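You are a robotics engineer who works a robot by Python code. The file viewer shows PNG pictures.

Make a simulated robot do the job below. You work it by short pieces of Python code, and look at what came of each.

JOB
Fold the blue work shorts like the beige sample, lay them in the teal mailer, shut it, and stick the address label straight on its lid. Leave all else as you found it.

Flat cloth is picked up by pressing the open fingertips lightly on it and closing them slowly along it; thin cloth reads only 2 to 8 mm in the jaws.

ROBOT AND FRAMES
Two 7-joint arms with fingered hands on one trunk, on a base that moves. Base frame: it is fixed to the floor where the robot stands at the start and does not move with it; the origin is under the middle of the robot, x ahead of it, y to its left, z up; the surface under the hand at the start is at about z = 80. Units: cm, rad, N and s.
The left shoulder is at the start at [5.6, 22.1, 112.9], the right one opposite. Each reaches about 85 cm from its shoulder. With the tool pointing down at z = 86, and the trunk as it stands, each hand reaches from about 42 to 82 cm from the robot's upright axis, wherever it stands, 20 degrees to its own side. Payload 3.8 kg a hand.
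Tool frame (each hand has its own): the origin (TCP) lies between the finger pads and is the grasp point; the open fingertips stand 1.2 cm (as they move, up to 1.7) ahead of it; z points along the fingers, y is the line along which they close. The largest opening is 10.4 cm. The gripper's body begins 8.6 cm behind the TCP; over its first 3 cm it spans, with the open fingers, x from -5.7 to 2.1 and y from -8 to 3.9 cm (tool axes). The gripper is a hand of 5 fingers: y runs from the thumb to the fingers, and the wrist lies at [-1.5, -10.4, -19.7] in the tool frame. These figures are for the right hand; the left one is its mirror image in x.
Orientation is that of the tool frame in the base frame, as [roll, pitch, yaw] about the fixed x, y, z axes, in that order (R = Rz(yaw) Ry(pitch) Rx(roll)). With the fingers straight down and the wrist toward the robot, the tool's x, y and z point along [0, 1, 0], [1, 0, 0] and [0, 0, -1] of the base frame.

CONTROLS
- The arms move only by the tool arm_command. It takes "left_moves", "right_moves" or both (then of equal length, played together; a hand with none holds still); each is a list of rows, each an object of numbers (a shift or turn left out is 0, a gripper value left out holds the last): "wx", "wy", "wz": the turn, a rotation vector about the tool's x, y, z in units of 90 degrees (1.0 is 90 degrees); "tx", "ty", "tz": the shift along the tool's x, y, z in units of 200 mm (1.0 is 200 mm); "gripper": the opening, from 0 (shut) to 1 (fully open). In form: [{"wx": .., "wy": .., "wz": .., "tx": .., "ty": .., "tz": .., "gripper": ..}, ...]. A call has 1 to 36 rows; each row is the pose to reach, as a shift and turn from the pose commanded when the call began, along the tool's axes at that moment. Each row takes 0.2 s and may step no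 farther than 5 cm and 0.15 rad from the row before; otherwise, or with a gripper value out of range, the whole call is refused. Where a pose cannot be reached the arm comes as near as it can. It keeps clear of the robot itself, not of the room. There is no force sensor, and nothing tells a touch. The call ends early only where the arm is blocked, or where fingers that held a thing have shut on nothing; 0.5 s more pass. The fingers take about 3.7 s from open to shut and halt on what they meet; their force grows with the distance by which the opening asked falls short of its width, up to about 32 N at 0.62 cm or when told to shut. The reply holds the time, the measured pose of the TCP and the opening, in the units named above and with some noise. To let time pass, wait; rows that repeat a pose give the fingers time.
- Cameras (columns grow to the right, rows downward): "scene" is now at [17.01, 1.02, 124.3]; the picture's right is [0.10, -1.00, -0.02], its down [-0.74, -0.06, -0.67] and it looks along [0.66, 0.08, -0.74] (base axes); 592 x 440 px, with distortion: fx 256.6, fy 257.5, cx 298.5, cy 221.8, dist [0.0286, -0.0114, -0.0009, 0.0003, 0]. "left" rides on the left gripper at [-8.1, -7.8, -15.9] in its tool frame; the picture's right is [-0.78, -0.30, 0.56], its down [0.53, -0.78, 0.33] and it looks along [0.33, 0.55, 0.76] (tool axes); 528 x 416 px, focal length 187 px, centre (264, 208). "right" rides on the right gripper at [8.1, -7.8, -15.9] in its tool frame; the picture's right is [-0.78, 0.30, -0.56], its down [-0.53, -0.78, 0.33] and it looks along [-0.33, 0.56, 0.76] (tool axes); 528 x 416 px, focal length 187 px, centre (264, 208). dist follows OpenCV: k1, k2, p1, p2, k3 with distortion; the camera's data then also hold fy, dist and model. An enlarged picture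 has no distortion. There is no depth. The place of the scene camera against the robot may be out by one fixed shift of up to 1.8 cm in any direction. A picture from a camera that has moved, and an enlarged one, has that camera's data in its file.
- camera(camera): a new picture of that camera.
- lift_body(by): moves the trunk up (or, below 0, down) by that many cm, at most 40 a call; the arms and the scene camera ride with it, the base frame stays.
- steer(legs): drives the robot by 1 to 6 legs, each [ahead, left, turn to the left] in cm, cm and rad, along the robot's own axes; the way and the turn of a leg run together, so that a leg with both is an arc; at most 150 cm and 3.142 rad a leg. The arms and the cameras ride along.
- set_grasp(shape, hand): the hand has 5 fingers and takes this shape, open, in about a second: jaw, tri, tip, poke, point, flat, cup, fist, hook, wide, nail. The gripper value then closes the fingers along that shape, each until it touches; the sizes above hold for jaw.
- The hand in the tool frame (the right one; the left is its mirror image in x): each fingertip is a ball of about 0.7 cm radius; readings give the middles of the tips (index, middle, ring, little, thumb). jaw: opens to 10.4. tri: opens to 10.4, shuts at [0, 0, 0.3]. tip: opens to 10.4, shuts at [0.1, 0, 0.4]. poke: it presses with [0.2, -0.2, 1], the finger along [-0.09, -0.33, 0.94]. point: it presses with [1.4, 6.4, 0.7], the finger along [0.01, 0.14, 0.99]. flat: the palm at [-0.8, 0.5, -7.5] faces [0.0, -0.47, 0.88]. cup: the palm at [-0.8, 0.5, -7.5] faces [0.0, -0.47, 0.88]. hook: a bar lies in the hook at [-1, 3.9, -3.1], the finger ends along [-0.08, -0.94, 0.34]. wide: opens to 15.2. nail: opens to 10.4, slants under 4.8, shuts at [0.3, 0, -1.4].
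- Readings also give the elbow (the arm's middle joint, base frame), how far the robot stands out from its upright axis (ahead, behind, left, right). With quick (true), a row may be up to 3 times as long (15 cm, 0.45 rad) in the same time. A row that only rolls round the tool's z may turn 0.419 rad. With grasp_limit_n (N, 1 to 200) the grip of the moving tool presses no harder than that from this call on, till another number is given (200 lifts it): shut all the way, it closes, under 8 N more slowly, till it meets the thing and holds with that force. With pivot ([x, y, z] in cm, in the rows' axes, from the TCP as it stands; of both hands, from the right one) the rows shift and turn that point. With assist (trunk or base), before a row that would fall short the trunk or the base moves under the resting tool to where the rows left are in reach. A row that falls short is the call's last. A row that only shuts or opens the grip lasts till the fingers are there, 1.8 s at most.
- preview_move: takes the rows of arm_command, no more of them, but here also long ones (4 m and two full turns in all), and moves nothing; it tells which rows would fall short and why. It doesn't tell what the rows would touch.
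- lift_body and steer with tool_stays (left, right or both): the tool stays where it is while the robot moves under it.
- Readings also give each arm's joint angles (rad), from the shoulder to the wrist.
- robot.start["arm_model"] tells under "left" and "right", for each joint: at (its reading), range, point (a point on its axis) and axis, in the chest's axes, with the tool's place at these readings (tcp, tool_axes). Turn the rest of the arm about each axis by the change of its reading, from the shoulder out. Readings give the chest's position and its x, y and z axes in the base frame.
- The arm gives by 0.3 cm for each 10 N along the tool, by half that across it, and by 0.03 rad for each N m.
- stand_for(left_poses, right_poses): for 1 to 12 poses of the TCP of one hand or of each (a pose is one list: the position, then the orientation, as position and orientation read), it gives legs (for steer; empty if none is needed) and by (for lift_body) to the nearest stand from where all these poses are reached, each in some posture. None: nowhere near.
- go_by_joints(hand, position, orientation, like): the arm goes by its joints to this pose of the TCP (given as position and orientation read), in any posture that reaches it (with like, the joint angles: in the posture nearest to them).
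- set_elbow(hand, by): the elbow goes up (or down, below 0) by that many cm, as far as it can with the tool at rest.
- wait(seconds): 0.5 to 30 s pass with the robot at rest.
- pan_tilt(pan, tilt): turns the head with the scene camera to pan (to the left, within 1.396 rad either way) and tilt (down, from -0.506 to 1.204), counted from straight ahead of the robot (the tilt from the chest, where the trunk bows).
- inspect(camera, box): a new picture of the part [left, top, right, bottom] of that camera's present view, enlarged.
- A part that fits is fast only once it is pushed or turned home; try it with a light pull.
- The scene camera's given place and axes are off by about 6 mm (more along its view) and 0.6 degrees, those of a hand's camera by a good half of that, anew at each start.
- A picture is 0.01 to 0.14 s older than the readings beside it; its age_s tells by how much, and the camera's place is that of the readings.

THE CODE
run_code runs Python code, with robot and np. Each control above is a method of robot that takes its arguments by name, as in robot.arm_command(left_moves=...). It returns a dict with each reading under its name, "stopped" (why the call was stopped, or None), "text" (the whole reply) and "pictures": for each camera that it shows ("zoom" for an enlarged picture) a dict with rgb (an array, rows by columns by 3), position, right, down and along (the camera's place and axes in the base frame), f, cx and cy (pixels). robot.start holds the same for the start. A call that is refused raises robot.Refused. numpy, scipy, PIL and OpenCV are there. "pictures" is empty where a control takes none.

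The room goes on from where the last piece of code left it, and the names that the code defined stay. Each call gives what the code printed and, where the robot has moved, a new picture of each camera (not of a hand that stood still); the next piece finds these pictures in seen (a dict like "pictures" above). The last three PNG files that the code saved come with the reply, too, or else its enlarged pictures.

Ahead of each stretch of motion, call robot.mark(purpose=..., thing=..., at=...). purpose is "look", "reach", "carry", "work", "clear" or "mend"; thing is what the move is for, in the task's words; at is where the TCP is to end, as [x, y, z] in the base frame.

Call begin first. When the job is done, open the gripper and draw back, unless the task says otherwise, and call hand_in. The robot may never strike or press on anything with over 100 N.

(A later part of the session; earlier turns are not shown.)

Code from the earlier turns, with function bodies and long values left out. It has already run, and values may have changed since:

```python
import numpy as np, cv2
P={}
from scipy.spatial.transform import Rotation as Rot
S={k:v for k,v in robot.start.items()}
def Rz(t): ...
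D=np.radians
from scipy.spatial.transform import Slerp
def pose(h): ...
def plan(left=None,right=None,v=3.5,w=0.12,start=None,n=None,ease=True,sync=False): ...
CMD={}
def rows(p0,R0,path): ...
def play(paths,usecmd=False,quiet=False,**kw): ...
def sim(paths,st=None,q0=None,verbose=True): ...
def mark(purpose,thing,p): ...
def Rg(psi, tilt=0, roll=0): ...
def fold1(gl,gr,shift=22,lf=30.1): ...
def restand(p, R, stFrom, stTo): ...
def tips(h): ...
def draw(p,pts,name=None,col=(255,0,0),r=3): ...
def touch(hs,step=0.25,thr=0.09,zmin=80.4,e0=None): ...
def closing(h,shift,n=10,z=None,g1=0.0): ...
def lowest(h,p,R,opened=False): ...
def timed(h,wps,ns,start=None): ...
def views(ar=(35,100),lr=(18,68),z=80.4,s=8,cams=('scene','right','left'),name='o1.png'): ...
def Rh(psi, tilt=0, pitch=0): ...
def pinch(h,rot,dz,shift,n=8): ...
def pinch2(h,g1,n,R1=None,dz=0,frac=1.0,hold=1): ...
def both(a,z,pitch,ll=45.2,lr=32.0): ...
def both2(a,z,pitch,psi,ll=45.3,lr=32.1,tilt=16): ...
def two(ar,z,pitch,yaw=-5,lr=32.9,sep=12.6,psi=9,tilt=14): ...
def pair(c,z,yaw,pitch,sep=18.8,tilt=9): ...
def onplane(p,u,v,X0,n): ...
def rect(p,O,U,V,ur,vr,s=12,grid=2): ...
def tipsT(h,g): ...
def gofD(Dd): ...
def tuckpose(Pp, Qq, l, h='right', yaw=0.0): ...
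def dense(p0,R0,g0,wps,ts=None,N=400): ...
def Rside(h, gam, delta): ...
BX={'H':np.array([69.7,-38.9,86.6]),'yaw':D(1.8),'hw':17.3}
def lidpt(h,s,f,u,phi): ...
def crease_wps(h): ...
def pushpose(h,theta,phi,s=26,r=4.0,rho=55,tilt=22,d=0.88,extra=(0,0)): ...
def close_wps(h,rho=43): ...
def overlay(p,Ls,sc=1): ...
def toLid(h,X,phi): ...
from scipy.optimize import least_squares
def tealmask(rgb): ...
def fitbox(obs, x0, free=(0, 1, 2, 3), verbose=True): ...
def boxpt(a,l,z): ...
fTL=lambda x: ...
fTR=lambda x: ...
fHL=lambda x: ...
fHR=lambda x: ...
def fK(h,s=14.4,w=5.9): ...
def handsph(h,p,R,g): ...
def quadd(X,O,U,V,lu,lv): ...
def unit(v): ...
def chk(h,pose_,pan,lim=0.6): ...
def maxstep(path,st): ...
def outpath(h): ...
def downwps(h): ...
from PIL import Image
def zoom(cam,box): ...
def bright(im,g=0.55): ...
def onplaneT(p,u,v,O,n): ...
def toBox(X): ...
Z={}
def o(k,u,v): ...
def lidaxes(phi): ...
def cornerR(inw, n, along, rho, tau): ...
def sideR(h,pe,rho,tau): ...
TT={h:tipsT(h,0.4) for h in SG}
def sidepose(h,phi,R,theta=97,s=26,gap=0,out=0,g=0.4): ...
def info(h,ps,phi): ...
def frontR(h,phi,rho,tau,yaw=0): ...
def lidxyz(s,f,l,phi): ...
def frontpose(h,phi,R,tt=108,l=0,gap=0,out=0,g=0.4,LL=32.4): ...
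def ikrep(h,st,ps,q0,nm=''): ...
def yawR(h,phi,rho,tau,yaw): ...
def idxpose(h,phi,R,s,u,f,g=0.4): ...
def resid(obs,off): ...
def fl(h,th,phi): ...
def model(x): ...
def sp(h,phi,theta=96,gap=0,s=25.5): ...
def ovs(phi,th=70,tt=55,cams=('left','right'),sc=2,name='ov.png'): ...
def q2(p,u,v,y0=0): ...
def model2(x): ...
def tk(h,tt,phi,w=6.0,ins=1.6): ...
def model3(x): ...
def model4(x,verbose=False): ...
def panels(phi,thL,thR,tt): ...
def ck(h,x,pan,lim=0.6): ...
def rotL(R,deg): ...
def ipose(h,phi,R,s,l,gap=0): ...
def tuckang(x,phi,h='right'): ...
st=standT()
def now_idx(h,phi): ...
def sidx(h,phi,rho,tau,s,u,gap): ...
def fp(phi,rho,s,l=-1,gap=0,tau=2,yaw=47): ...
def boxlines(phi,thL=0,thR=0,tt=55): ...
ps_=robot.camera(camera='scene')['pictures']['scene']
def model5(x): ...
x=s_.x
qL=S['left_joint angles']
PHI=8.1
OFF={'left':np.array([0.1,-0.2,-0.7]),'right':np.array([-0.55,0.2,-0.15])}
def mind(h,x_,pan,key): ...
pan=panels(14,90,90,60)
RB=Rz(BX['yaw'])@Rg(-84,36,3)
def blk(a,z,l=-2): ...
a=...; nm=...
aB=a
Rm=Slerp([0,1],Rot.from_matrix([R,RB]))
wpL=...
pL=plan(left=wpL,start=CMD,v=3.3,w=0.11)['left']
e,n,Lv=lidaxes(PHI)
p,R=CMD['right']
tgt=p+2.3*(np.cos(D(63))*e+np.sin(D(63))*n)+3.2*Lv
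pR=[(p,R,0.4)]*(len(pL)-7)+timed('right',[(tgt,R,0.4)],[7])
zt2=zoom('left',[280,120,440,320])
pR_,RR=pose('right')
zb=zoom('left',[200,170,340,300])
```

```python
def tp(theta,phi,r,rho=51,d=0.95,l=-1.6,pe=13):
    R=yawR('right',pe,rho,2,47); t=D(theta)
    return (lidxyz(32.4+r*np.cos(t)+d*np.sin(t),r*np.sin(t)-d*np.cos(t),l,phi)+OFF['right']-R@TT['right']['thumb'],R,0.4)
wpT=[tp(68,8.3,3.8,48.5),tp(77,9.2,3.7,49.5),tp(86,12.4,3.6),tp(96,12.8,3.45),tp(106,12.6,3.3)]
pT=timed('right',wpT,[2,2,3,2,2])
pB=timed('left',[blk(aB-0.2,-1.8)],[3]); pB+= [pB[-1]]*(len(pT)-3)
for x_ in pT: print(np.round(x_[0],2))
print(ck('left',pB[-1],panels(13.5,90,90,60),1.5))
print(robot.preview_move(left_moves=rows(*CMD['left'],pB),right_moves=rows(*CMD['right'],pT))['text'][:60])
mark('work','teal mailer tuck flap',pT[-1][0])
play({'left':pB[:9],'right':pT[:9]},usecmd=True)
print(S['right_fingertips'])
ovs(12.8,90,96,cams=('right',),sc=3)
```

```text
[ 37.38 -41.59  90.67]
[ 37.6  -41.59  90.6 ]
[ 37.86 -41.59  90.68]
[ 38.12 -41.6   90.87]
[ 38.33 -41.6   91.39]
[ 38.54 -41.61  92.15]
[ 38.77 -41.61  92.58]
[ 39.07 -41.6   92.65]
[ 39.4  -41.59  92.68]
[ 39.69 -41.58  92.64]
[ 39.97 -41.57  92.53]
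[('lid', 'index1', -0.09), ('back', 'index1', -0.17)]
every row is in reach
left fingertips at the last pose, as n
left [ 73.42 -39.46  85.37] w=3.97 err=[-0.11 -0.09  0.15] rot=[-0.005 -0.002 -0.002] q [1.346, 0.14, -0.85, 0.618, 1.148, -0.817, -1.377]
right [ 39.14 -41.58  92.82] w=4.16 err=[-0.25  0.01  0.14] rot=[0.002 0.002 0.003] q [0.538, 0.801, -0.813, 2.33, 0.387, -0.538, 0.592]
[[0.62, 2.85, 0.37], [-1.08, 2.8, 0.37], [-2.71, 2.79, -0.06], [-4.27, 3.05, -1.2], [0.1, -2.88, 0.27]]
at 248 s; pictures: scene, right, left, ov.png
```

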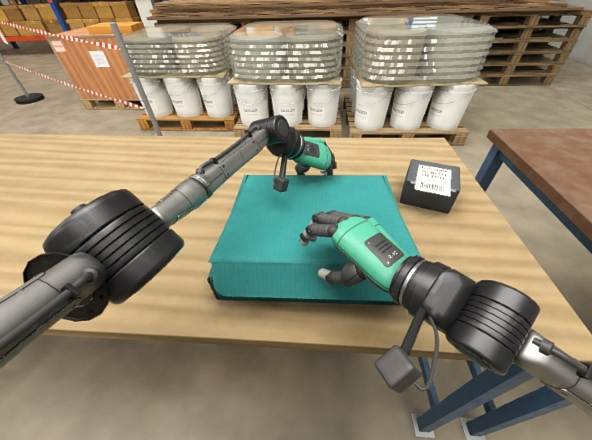

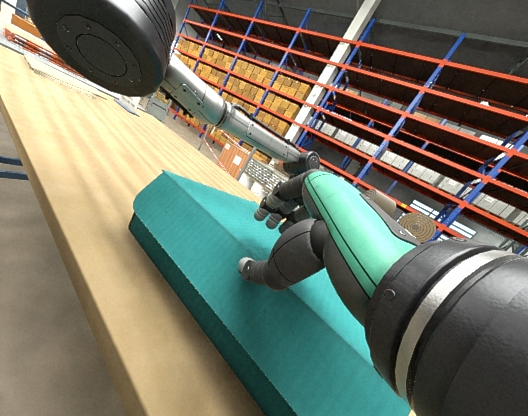

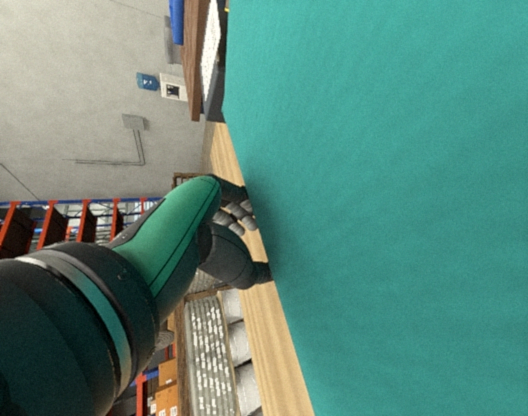

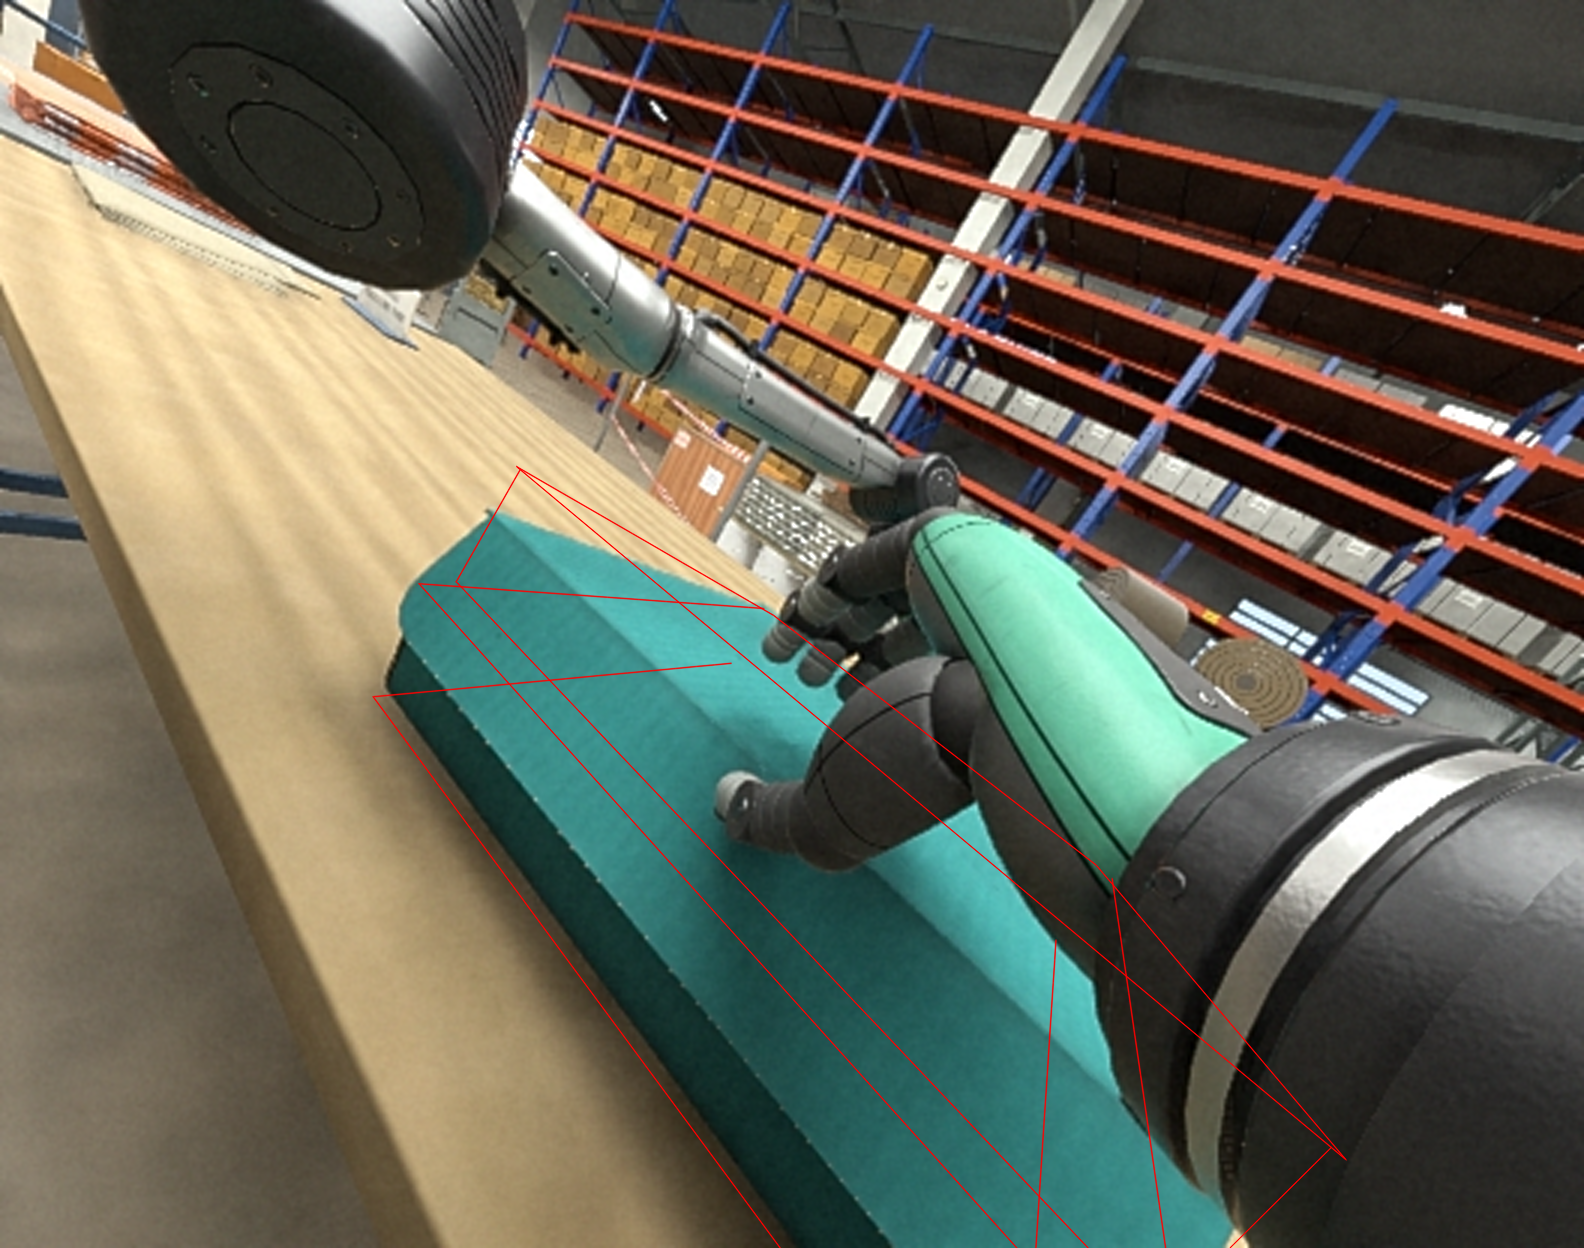

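```python
def look3(name='z1.png'):
    Z['sa']=zoom('scene',[190,235,290,310]); Z['sb']=zoom('scene',[220,160,420,200]); Z['ra']=zoom('right',[110,150,210,250])
    a=bright(Z['sa']['rgb'],.6); b=bright(Z['sb']['rgb'],.6); c=bright(Z['ra']['rgb'],.6)
    im=np.zeros((444+b.shape[0],592+528,3),np.uint8); im[:a.shape[0],:592]=a; im[:416,592:]=c; im[444:,:592]=b
    Image.fromarray(im).save(name); print(a.shape,b.shape,c.shape)
look3()
print(ps_['position'])
a=ps_['rgb']; b=robot.camera(camera='scene')['pictures']['scene']['rgb']
Image.fromarray(np.vstack([cv2.resize(i[160:320,190:450],None,fx=4,fy=4,interpolation=cv2.INTER_CUBIC) for i in(a,b)])).save('z2.png')
```

```text
(444, 592, 3) (444, 592, 3) (416, 528, 3)
[ 26.91 -33.39 125.08]
at 248 s; pictures: z1.png, z2.png
```

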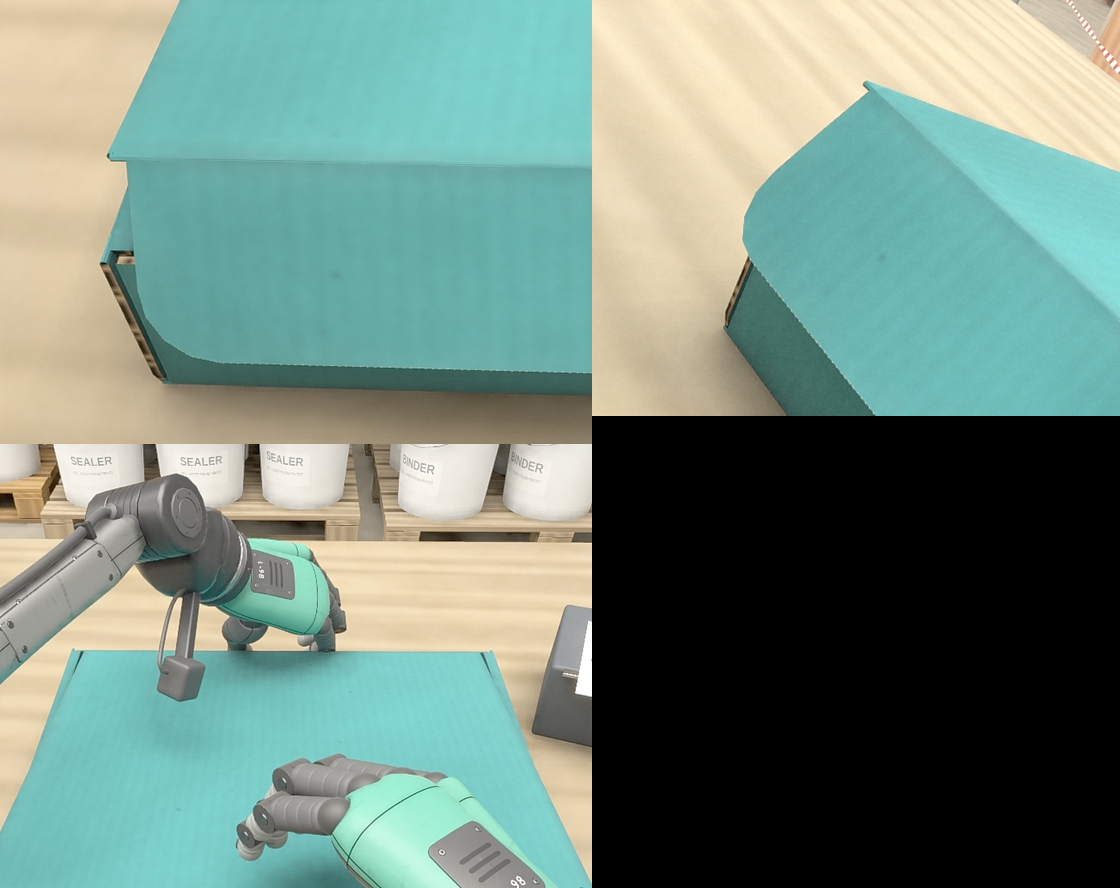

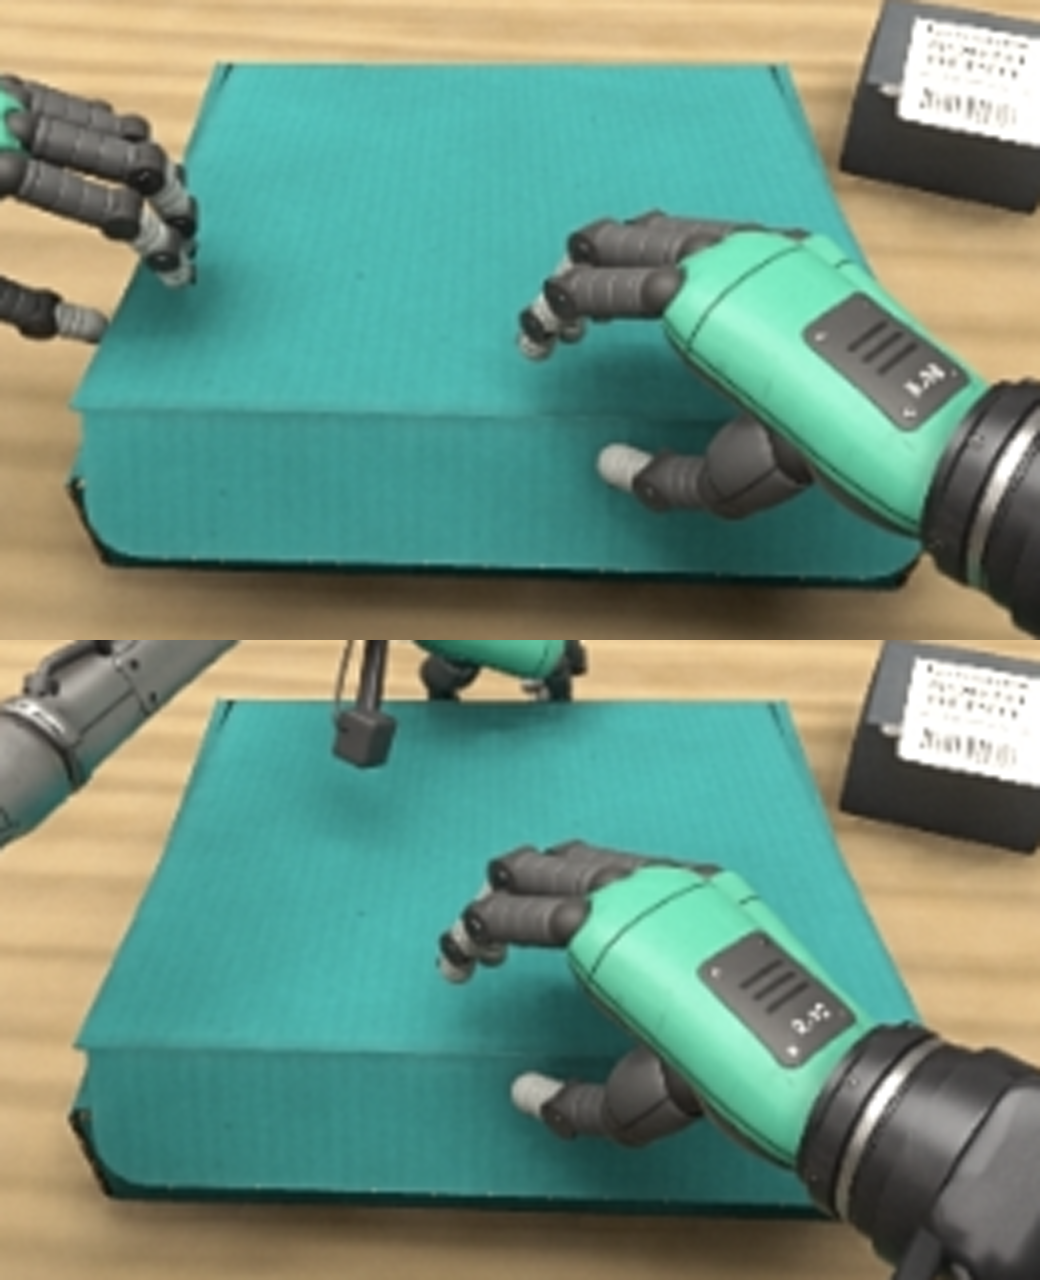

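```python
REF=robot.camera(camera='scene')['pictures']['scene']
Av=Rz(BX['yaw'])@np.array([1.,0,0])
RT_=yawR('right',13,50,2,47)
def thp(a,z,g,l=-1.6,R=None):
    R=RT_ if R is None else R
    X=boxpt(a,l,0); X[2]=z; return (X+OFF['right']-R@tipsT('right',g)['thumb'],R,g)
print(toBox(pose('right')[0]+pose('right')[1]@TT['right']['thumb']-OFF['right']))
pA=timed('right',[thp(-34.6,90.0,0.5),thp(-37.0,88.0,0.7),thp(-37.6,85.9,0.8)],[3,4,4])
p,R=CMD['left']; pB=[(p,R,0.4)]*3+timed('left',[(p-1.3*Av,R,0.4)],[6]); pB+=[pB[-1]]*2
H0=BX['H'].copy(); BX['H']=H0-0.5*Av
for x_ in pA: print(np.round(x_[0],1),round(x_[2],2),ck('right',x_,panels(7.5,90,90,63),0.8))
BX['H']=H0
sim({'right':pA,'left':pB})
pv=robot.preview_move(left_moves=rows(*CMD['left'],pB),right_moves=rows(*CMD['right'],pA))['text']; print(pv[:60])
if pv.startswith('every'):
    mark('mend','teal mailer lid: thumb under the tuck flap edge',pA[-1][0])
    play({'left':pB,'right':pA},usecmd=True)
    b=robot.camera(camera='scene')['pictures']['scene']['rgb']
    Image.fromarray(np.vstack([cv2.resize(i[160:320,190:450],None,fx=4,fy=4,interpolation=cv2.INTER_CUBIC) for i in(REF['rgb'],b)])).save('z2.png')
    ovs(7.5,90,63,cams=('right',),sc=3)
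```

```text
[-33.20164946  -1.58036223   4.0093994 ]
[ 39.  -41.5  92.6] 0.43 [('lid', 'thumb0', 0.15), ('tuck', 'thumb0', -0.5)]
[ 38.5 -41.5  92.4] 0.47 [('lid', 'thumb0', 0.75), ('tuck', 'thumb0', -0.19)]
[ 38.1 -41.4  92.2] 0.5 [('tuck', 'thumb0', 0.1)]
[ 37.6 -41.3  92. ] 0.55 [('tuck', 'thumb0', 0.4)]
[ 37.  -41.2  91.6] 0.6 [('tuck', 'thumb0', 0.7)]
[ 36.6 -41.1  91.3] 0.65 []
[ 36.3 -41.   90.9] 0.7 []
[ 36.2 -40.9  90.5] 0.72 []
[ 36.1 -40.9  90. ] 0.75 [('tuck', 'thumb0', 0.68)]
[ 36.1 -40.8  89.6] 0.78 [('lid', 'middle0', 0.61), ('tuck', 'thumb0', 0.57)]
[ 36.  -40.8  89.1] 0.8 [('lid', 'middle0', 0.22), ('tuck', 'index0', 0.48)]
worst {'right': 0.02, 'left': 0.02} margin {'right': 0.14, 'left': 0.51} clear 11.5 elbow z {'right': 92, 'left': 103} {'right': [0.39, 0.79, -0.83, 2.35, 0.24, -0.51, 0.6], 'left': [1.31, 0.18, -0.87, 0.72, 1.12, -0.83, -1.3]}
every row is in reach
left fingertips at the last pose, as n
left [ 72.18 -39.44  85.34] w=4.08 err=[-0.05 -0.02  0.12] rot=[-0.     0.004  0.001] q [1.312, 0.209, -0.915, 0.763, 1.14, -0.824, -1.267]
right [ 35.91 -40.85  89.15] w=8.19 err=[-0.13 -0.07  0.04] rot=[0.005 0.    0.001] q [0.363, 0.789, -0.817, 2.36, 0.227, -0.503, 0.6]
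at 251 s; pictures: scene, right, left, z2.png, ov.png
```

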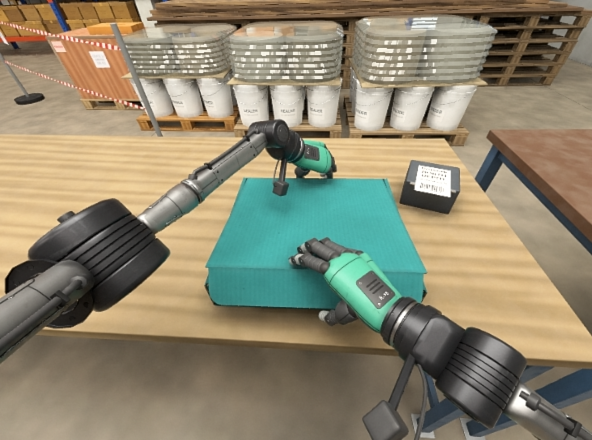

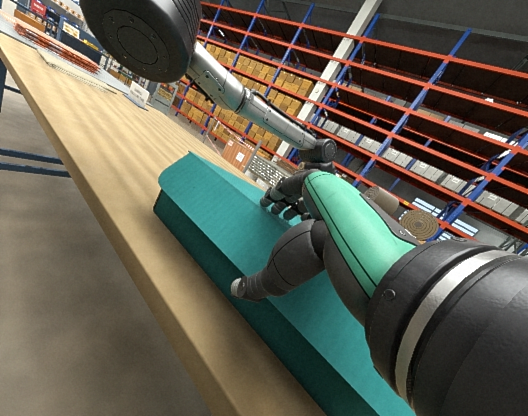

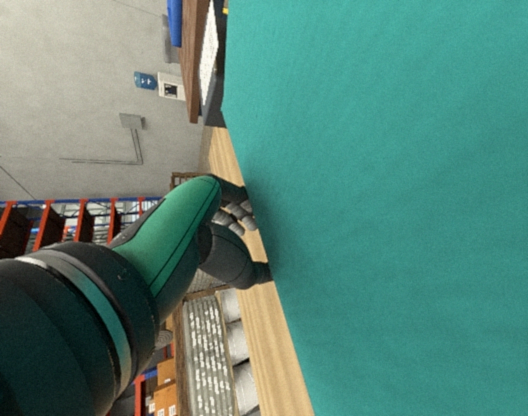

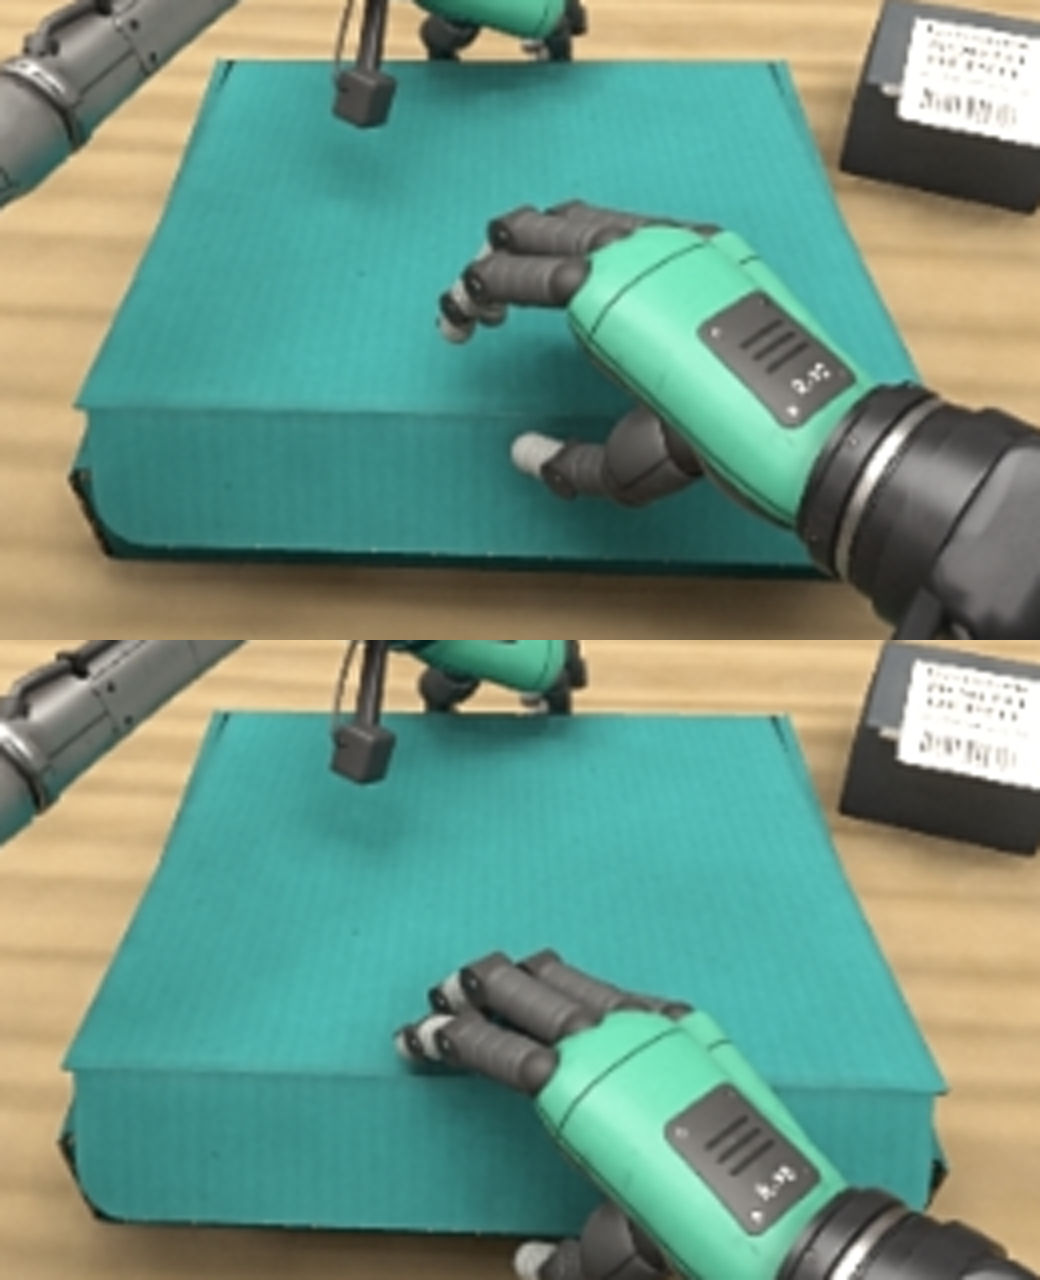

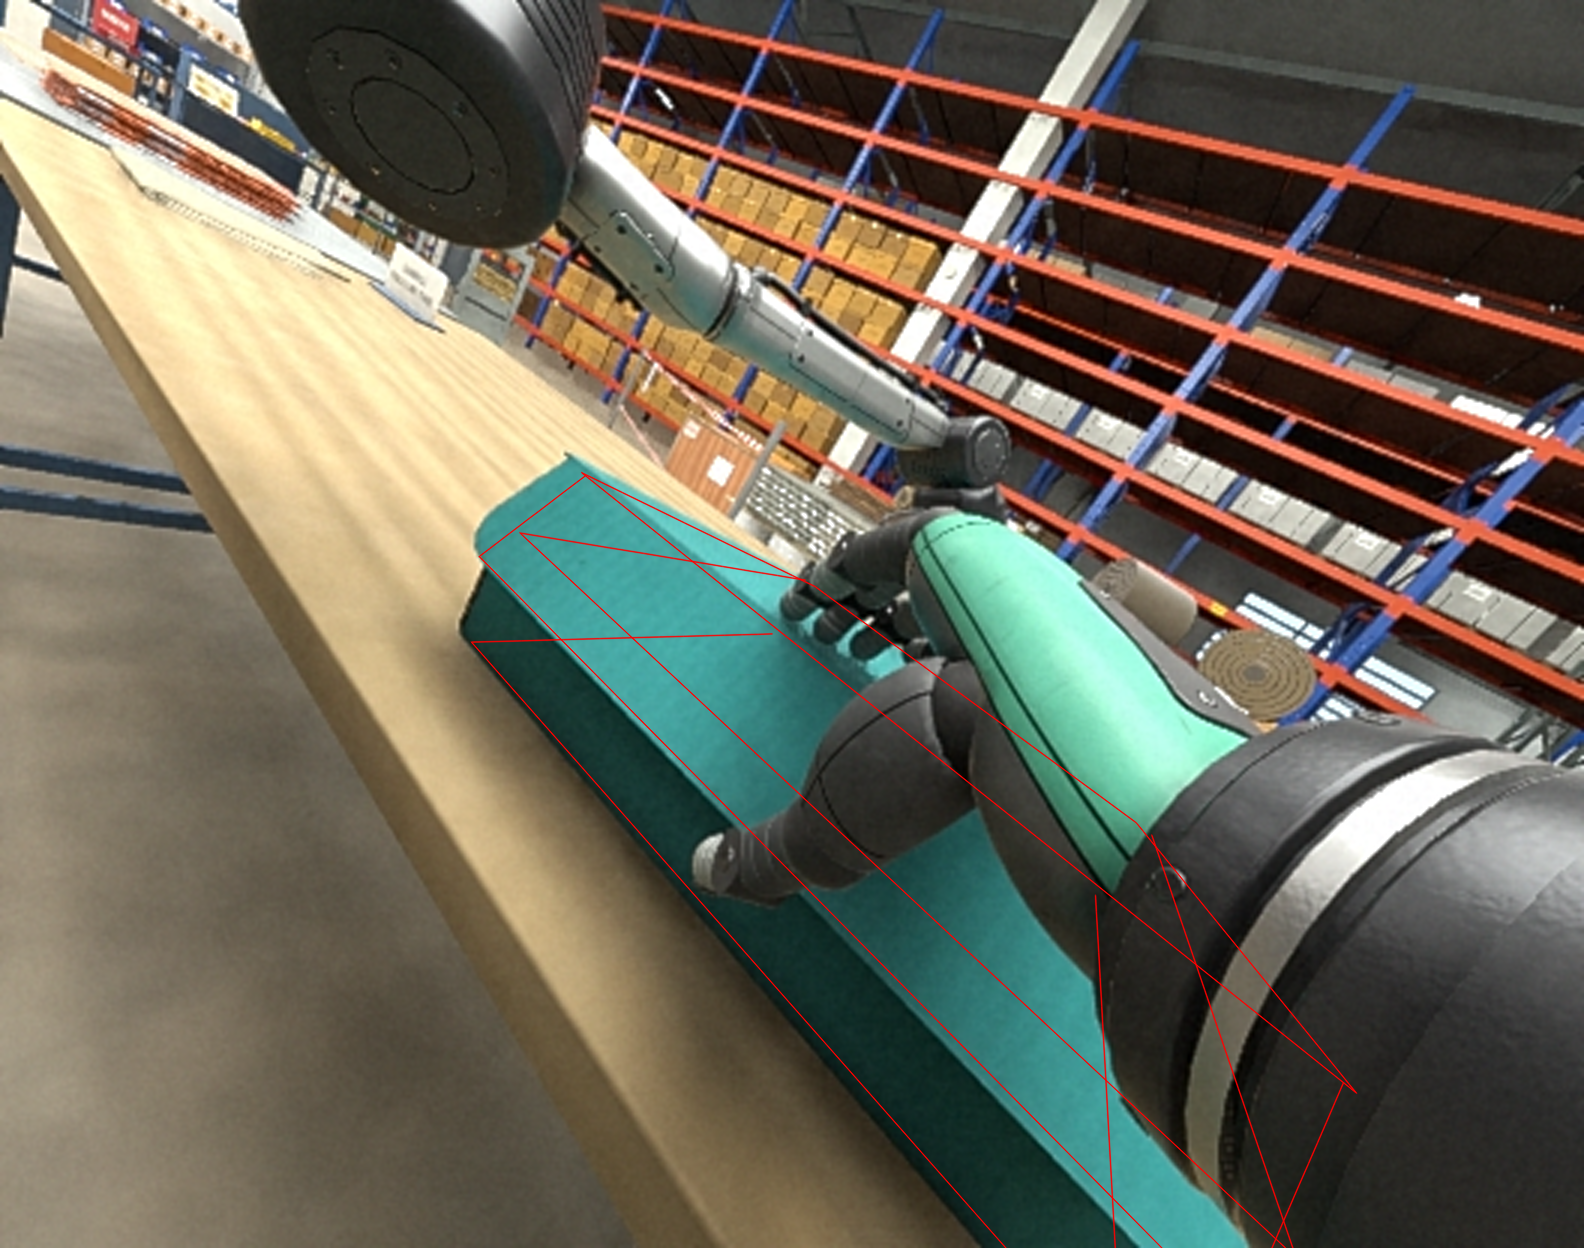

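```python
pn=robot.camera(camera='scene')['pictures']['scene']
def q4(p,u,v,y0=0): return (p,190+(u+0.5)/4-0.5,160+(v-y0+0.5)/4-0.5)
def pts6(phi,W,hw):
    BX['hw']=hw
    return dict(lFL=lidpt('left',32.4,0,0,phi),lFR=lidpt('right',32.4,0,0,phi),BL=boxpt(0,W,0),BR=boxpt(0,-W,0),FL=boxpt(-32.85,W,0),FR=boxpt(-32.85,-W,0),FLb=boxpt(-32.85,W,-6.8))
ob0={'lFL':q4(ps_,72,409),'BL':q4(ps_,217,64),'BR':q4(ps_,789,65),'FL':q4(ps_,68,481),'FLb':q4(ps_,105,561)}
ob1={'lFL':q4(pn,62,1070,640),'lFR':q4(pn,947,1092,640),'BL':q4(pn,216,712,640),'BR':q4(pn,789,716,640),'FL':q4(pn,59,1139,640),'FLb':q4(pn,98,1218,640),'FR':q4(pn,948,1168,640)}
def model6(y):
    a,l,yaw,phi,W,hw=y[:6]; of=y[6:9]
    BX['H']=np.array([71.2,-40.04,86.9]); BX['yaw']=D(2.25); M=pts6(8.13,W,hw); r0=resid([(v,M[k]) for k,v in ob0.items()],of)
    BX['H']=np.array([a,l,86.9]); BX['yaw']=D(yaw); M=pts6(phi,W,hw); r1=resid([(v,M[k]) for k,v in ob1.items()],of)
    return np.r_[r0,r1]
s_=least_squares(model6,[70.5,-40,2.2,8.5,18.3,17,0,0,0]); y=s_.x; print(np.round(y,2),np.round(np.linalg.norm(model6(y).reshape(-1,3),axis=1),2))
SOFF=y[6:9]; SW,SHW=y[4:6]; BX['hw']=17.0
PHI=y[3]
pR_,RR=pose('right')
for k,t in zip(('index','middle','ring','little','thumb'),S['right_fingertips']): print(k,t,np.round(toLid('right',pR_+RR@np.array(t)-OFF['right'],PHI),2),np.round(toBox(pR_+RR@np.array(t)-OFF['right']),2))
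a=zoom('right',[215,175,335,320]); Image.fromarray(bright(a['rgb'],.7)).resize((1056,832)).save('z1.png')
```

```text
[ 70.25 -40.23   1.04   7.18  19.    17.95  -0.4    0.08  -0.29] [0.13 0.33 0.34 0.29 0.32 0.03 0.08 0.17 0.14 0.05 0.06 0.11]
index [0.64, 4.93, 0.43] [ 31.4  -19.7   -1.41] [-30.98   2.7    5.33]
middle [-1.14, 4.89, 0.42] [ 30.23 -18.37  -1.31] [-29.82   1.37   5.08]
ring [-2.83, 4.92, 0.07] [ 29.24 -16.96  -1.5 ] [-28.82  -0.04   5.14]
little [-4.19, 4.87, -1.53] [ 29.15 -15.13  -2.51] [-28.61  -1.87   6.14]
thumb [0.0, -4.9, 0.33] [ 36.28 -14.76   5.58] [-36.7   -2.24  -1.  ]
at 251 s; pictures: z1.png
```

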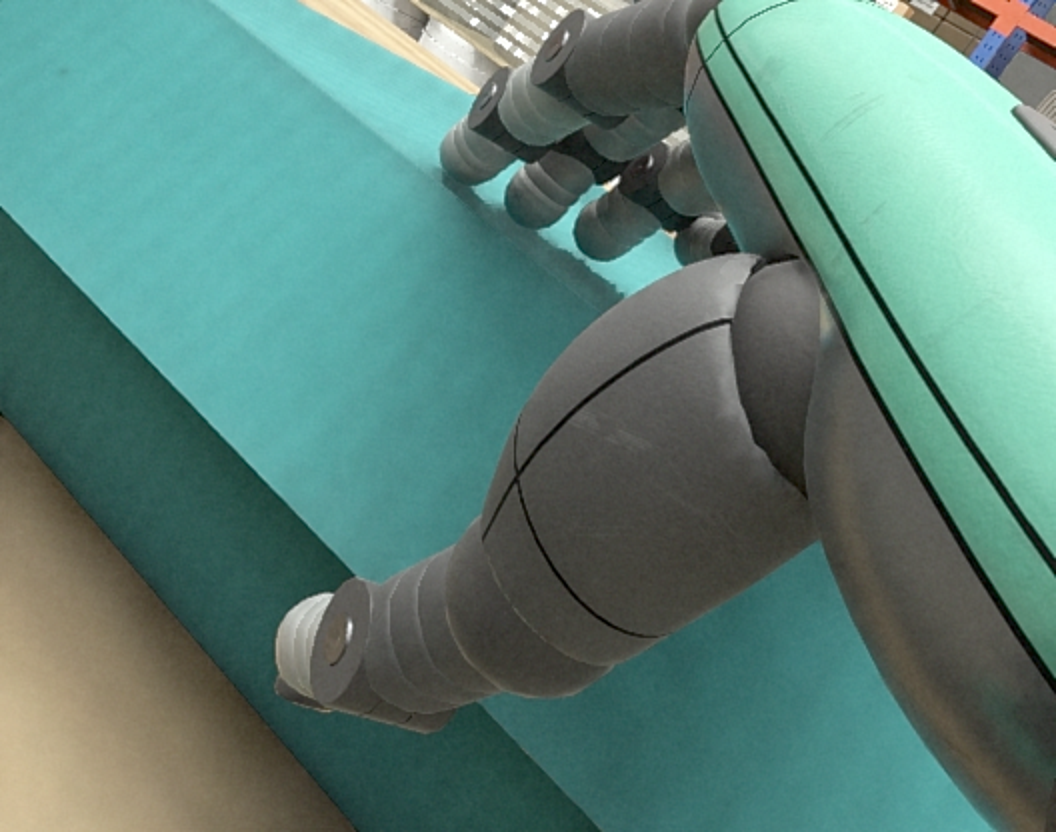

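```python
BX['H']=np.array([70.35,-40.2,86.9]); BX['yaw']=D(1.5); Av=Rz(BX['yaw'])@np.array([1.,0,0])
pA=timed('right',[thp(-36.7,85.0,0.93,-2.2),thp(-35.0,84.8,0.93,-2.2),thp(-34.6,86.3,0.93,-2.2),thp(-34.6,88.1,0.93,-2.2)],[4,2,2,3])
pv=robot.preview_move(right_moves=rows(*CMD['right'],pA))['text']; print(pv[:60])
print([lowest('right',*x_[:2]) for x_ in pA[3:6]])
if pv.startswith('every'):
    mark('mend','teal mailer lid: raise it for the tuck flap',pA[-1][0])
    play({'right':pA},usecmd=True)
    b=robot.camera(camera='scene')['pictures']['scene']['rgb']
    Image.fromarray(np.vstack([cv2.resize(i[160:320,190:450],None,fx=4,fy=4,interpolation=cv2.INTER_CUBIC) for i in(pn['rgb'],b)])).save('z2.png')
    BX['hw']=17.6; ovs(13,90,63,cams=('right',),sc=3)
```

```text
every row is in reach
right fingertips at the last pose, as 
[{'cam': 93.5, 'wrist': 91.7, 'thumbbase': 89.9, 'thumbmid': 88.2, 'knuckle': 95.1, 'little': 91.9, 'body': 89.9}, {'cam': 93.4, 'wrist': 91.6, 'thumbbase': 89.8, 'thumbmid': 88.0, 'knuckle': 95.0, 'little': 91.8, 'body': 89.8}, {'cam': 93.3, 'wrist': 91.5, 'thumbbase': 89.7, 'thumbmid': 88.0, 'knuckle': 94.9, 'little': 91.7, 'body': 89.7}]
right [ 38.48 -40.64  91.82] w=9.46 err=[-0.09  0.03  0.08] rot=[ 0.006  0.001 -0.002] q [0.503, 0.764, -0.827, 2.328, 0.339, -0.562, 0.59]
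at 254 s; pictures: scene, right, z2.png, ov.png
```

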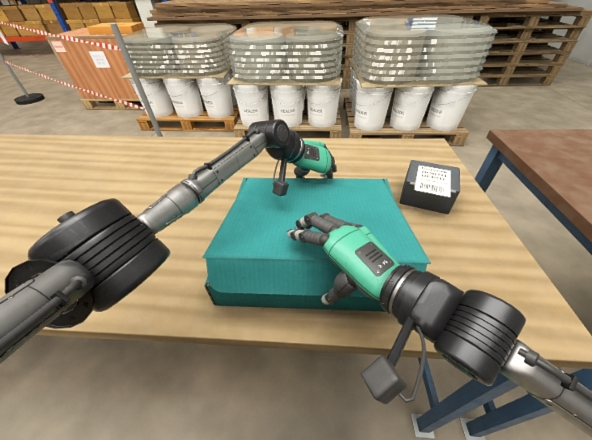

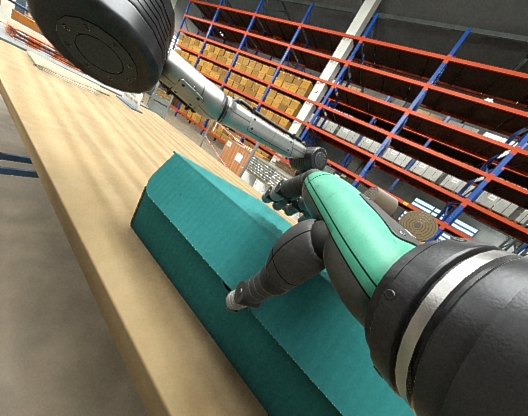

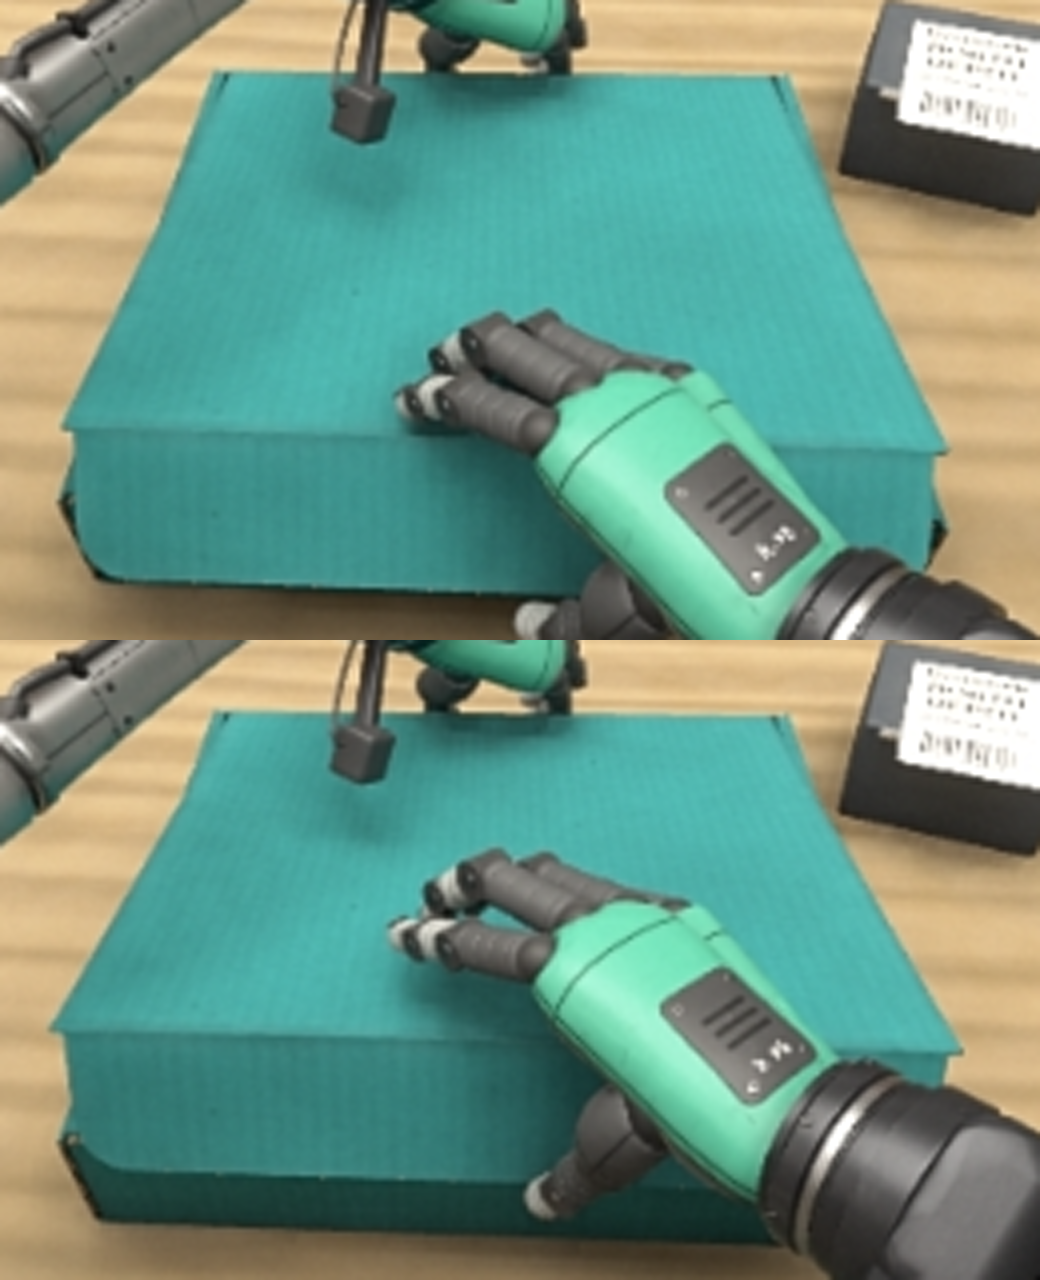

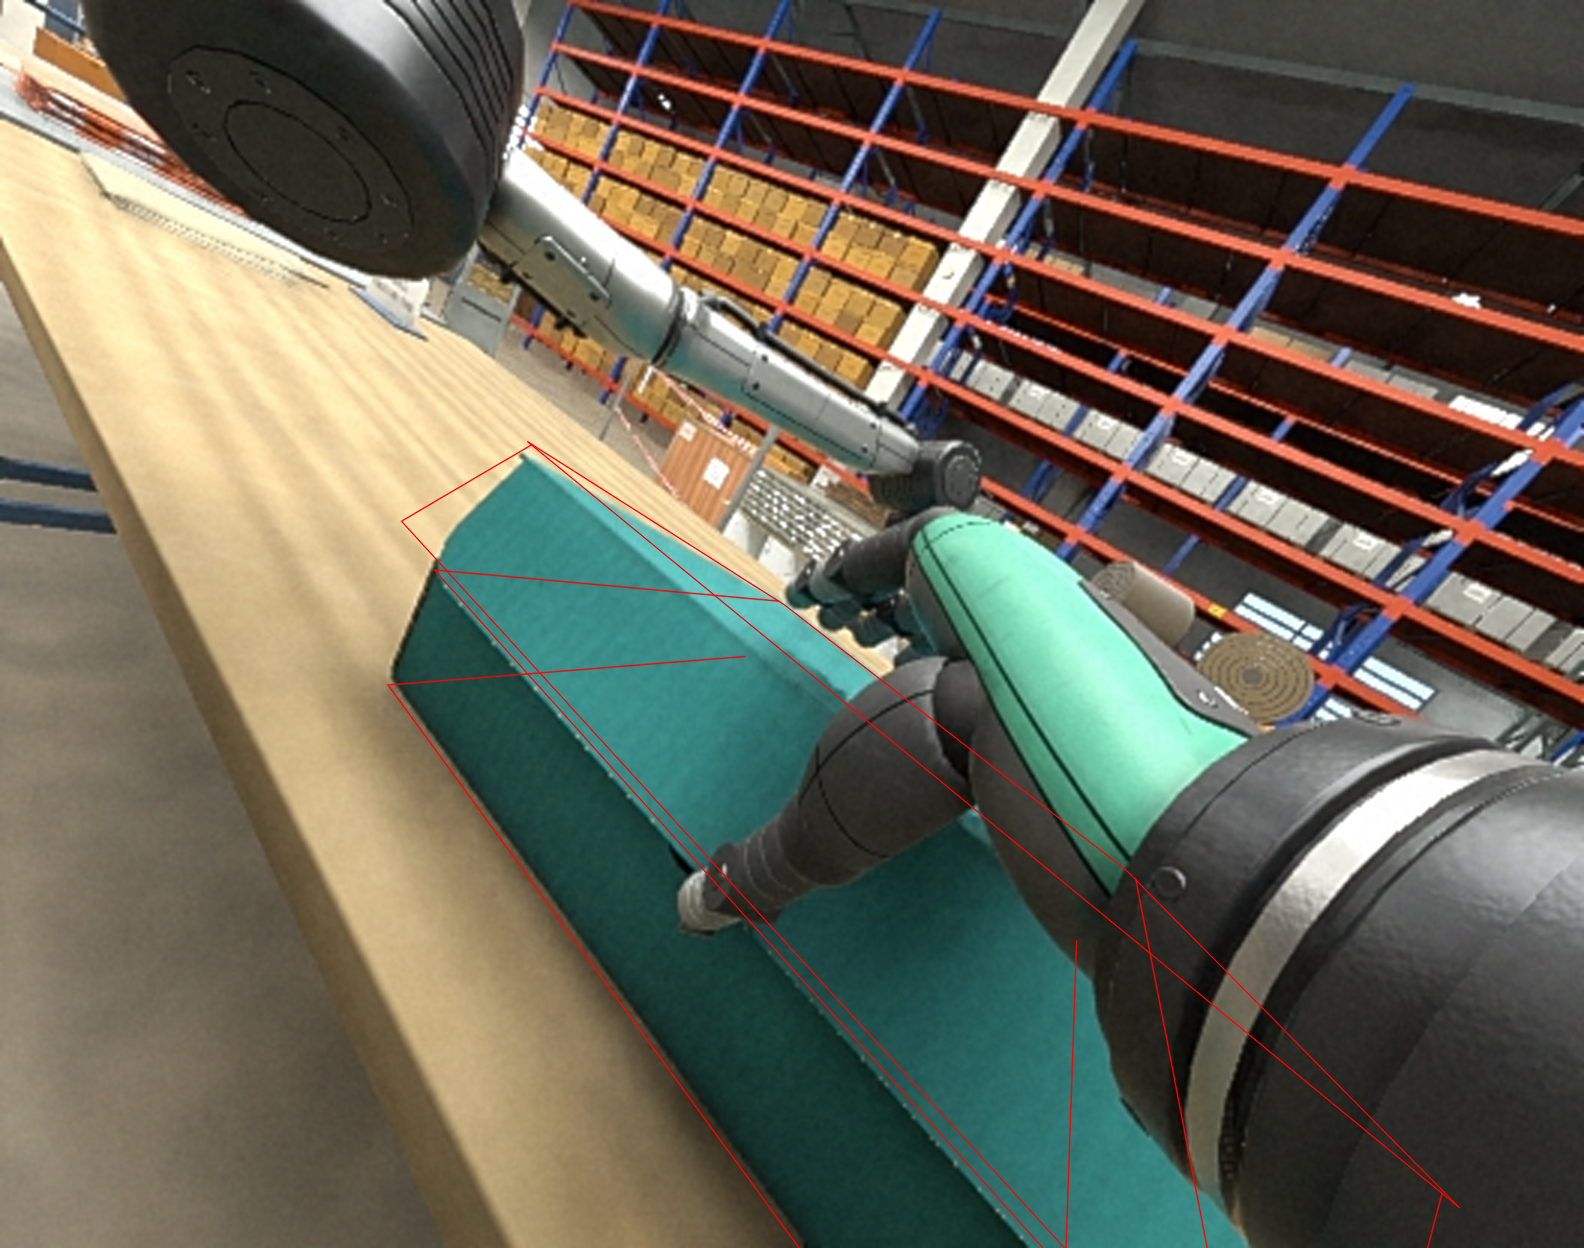

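```python
pr=P['eright']; pn2=robot.camera(camera='scene')['pictures']['scene']
za=zoom('right',[115,135,215,240]); zb=zoom('right',[200,255,290,326]); zc=zoom('scene',[190,240,280,308]); zd=zoom('scene',[290,260,380,328])
im=np.zeros((860,1184,3),np.uint8); im[:416,:528]=bright(za['rgb'],.55); im[:416,592:1120]=bright(zb['rgb'],.55); im[416:,:592]=bright(zc['rgb'],.55); im[416:,592:]=bright(zd['rgb'],.55)
Image.fromarray(im).save('z1.png')
print(S['right_fingertips'])
```

```text
[[0.62, 5.44, 0.37], [-1.04, 5.55, 0.43], [-2.83, 5.66, 0.13], [-4.39, 5.43, -1.74], [0.05, -6.12, 0.07]]
at 254 s; pictures: z1.png
```

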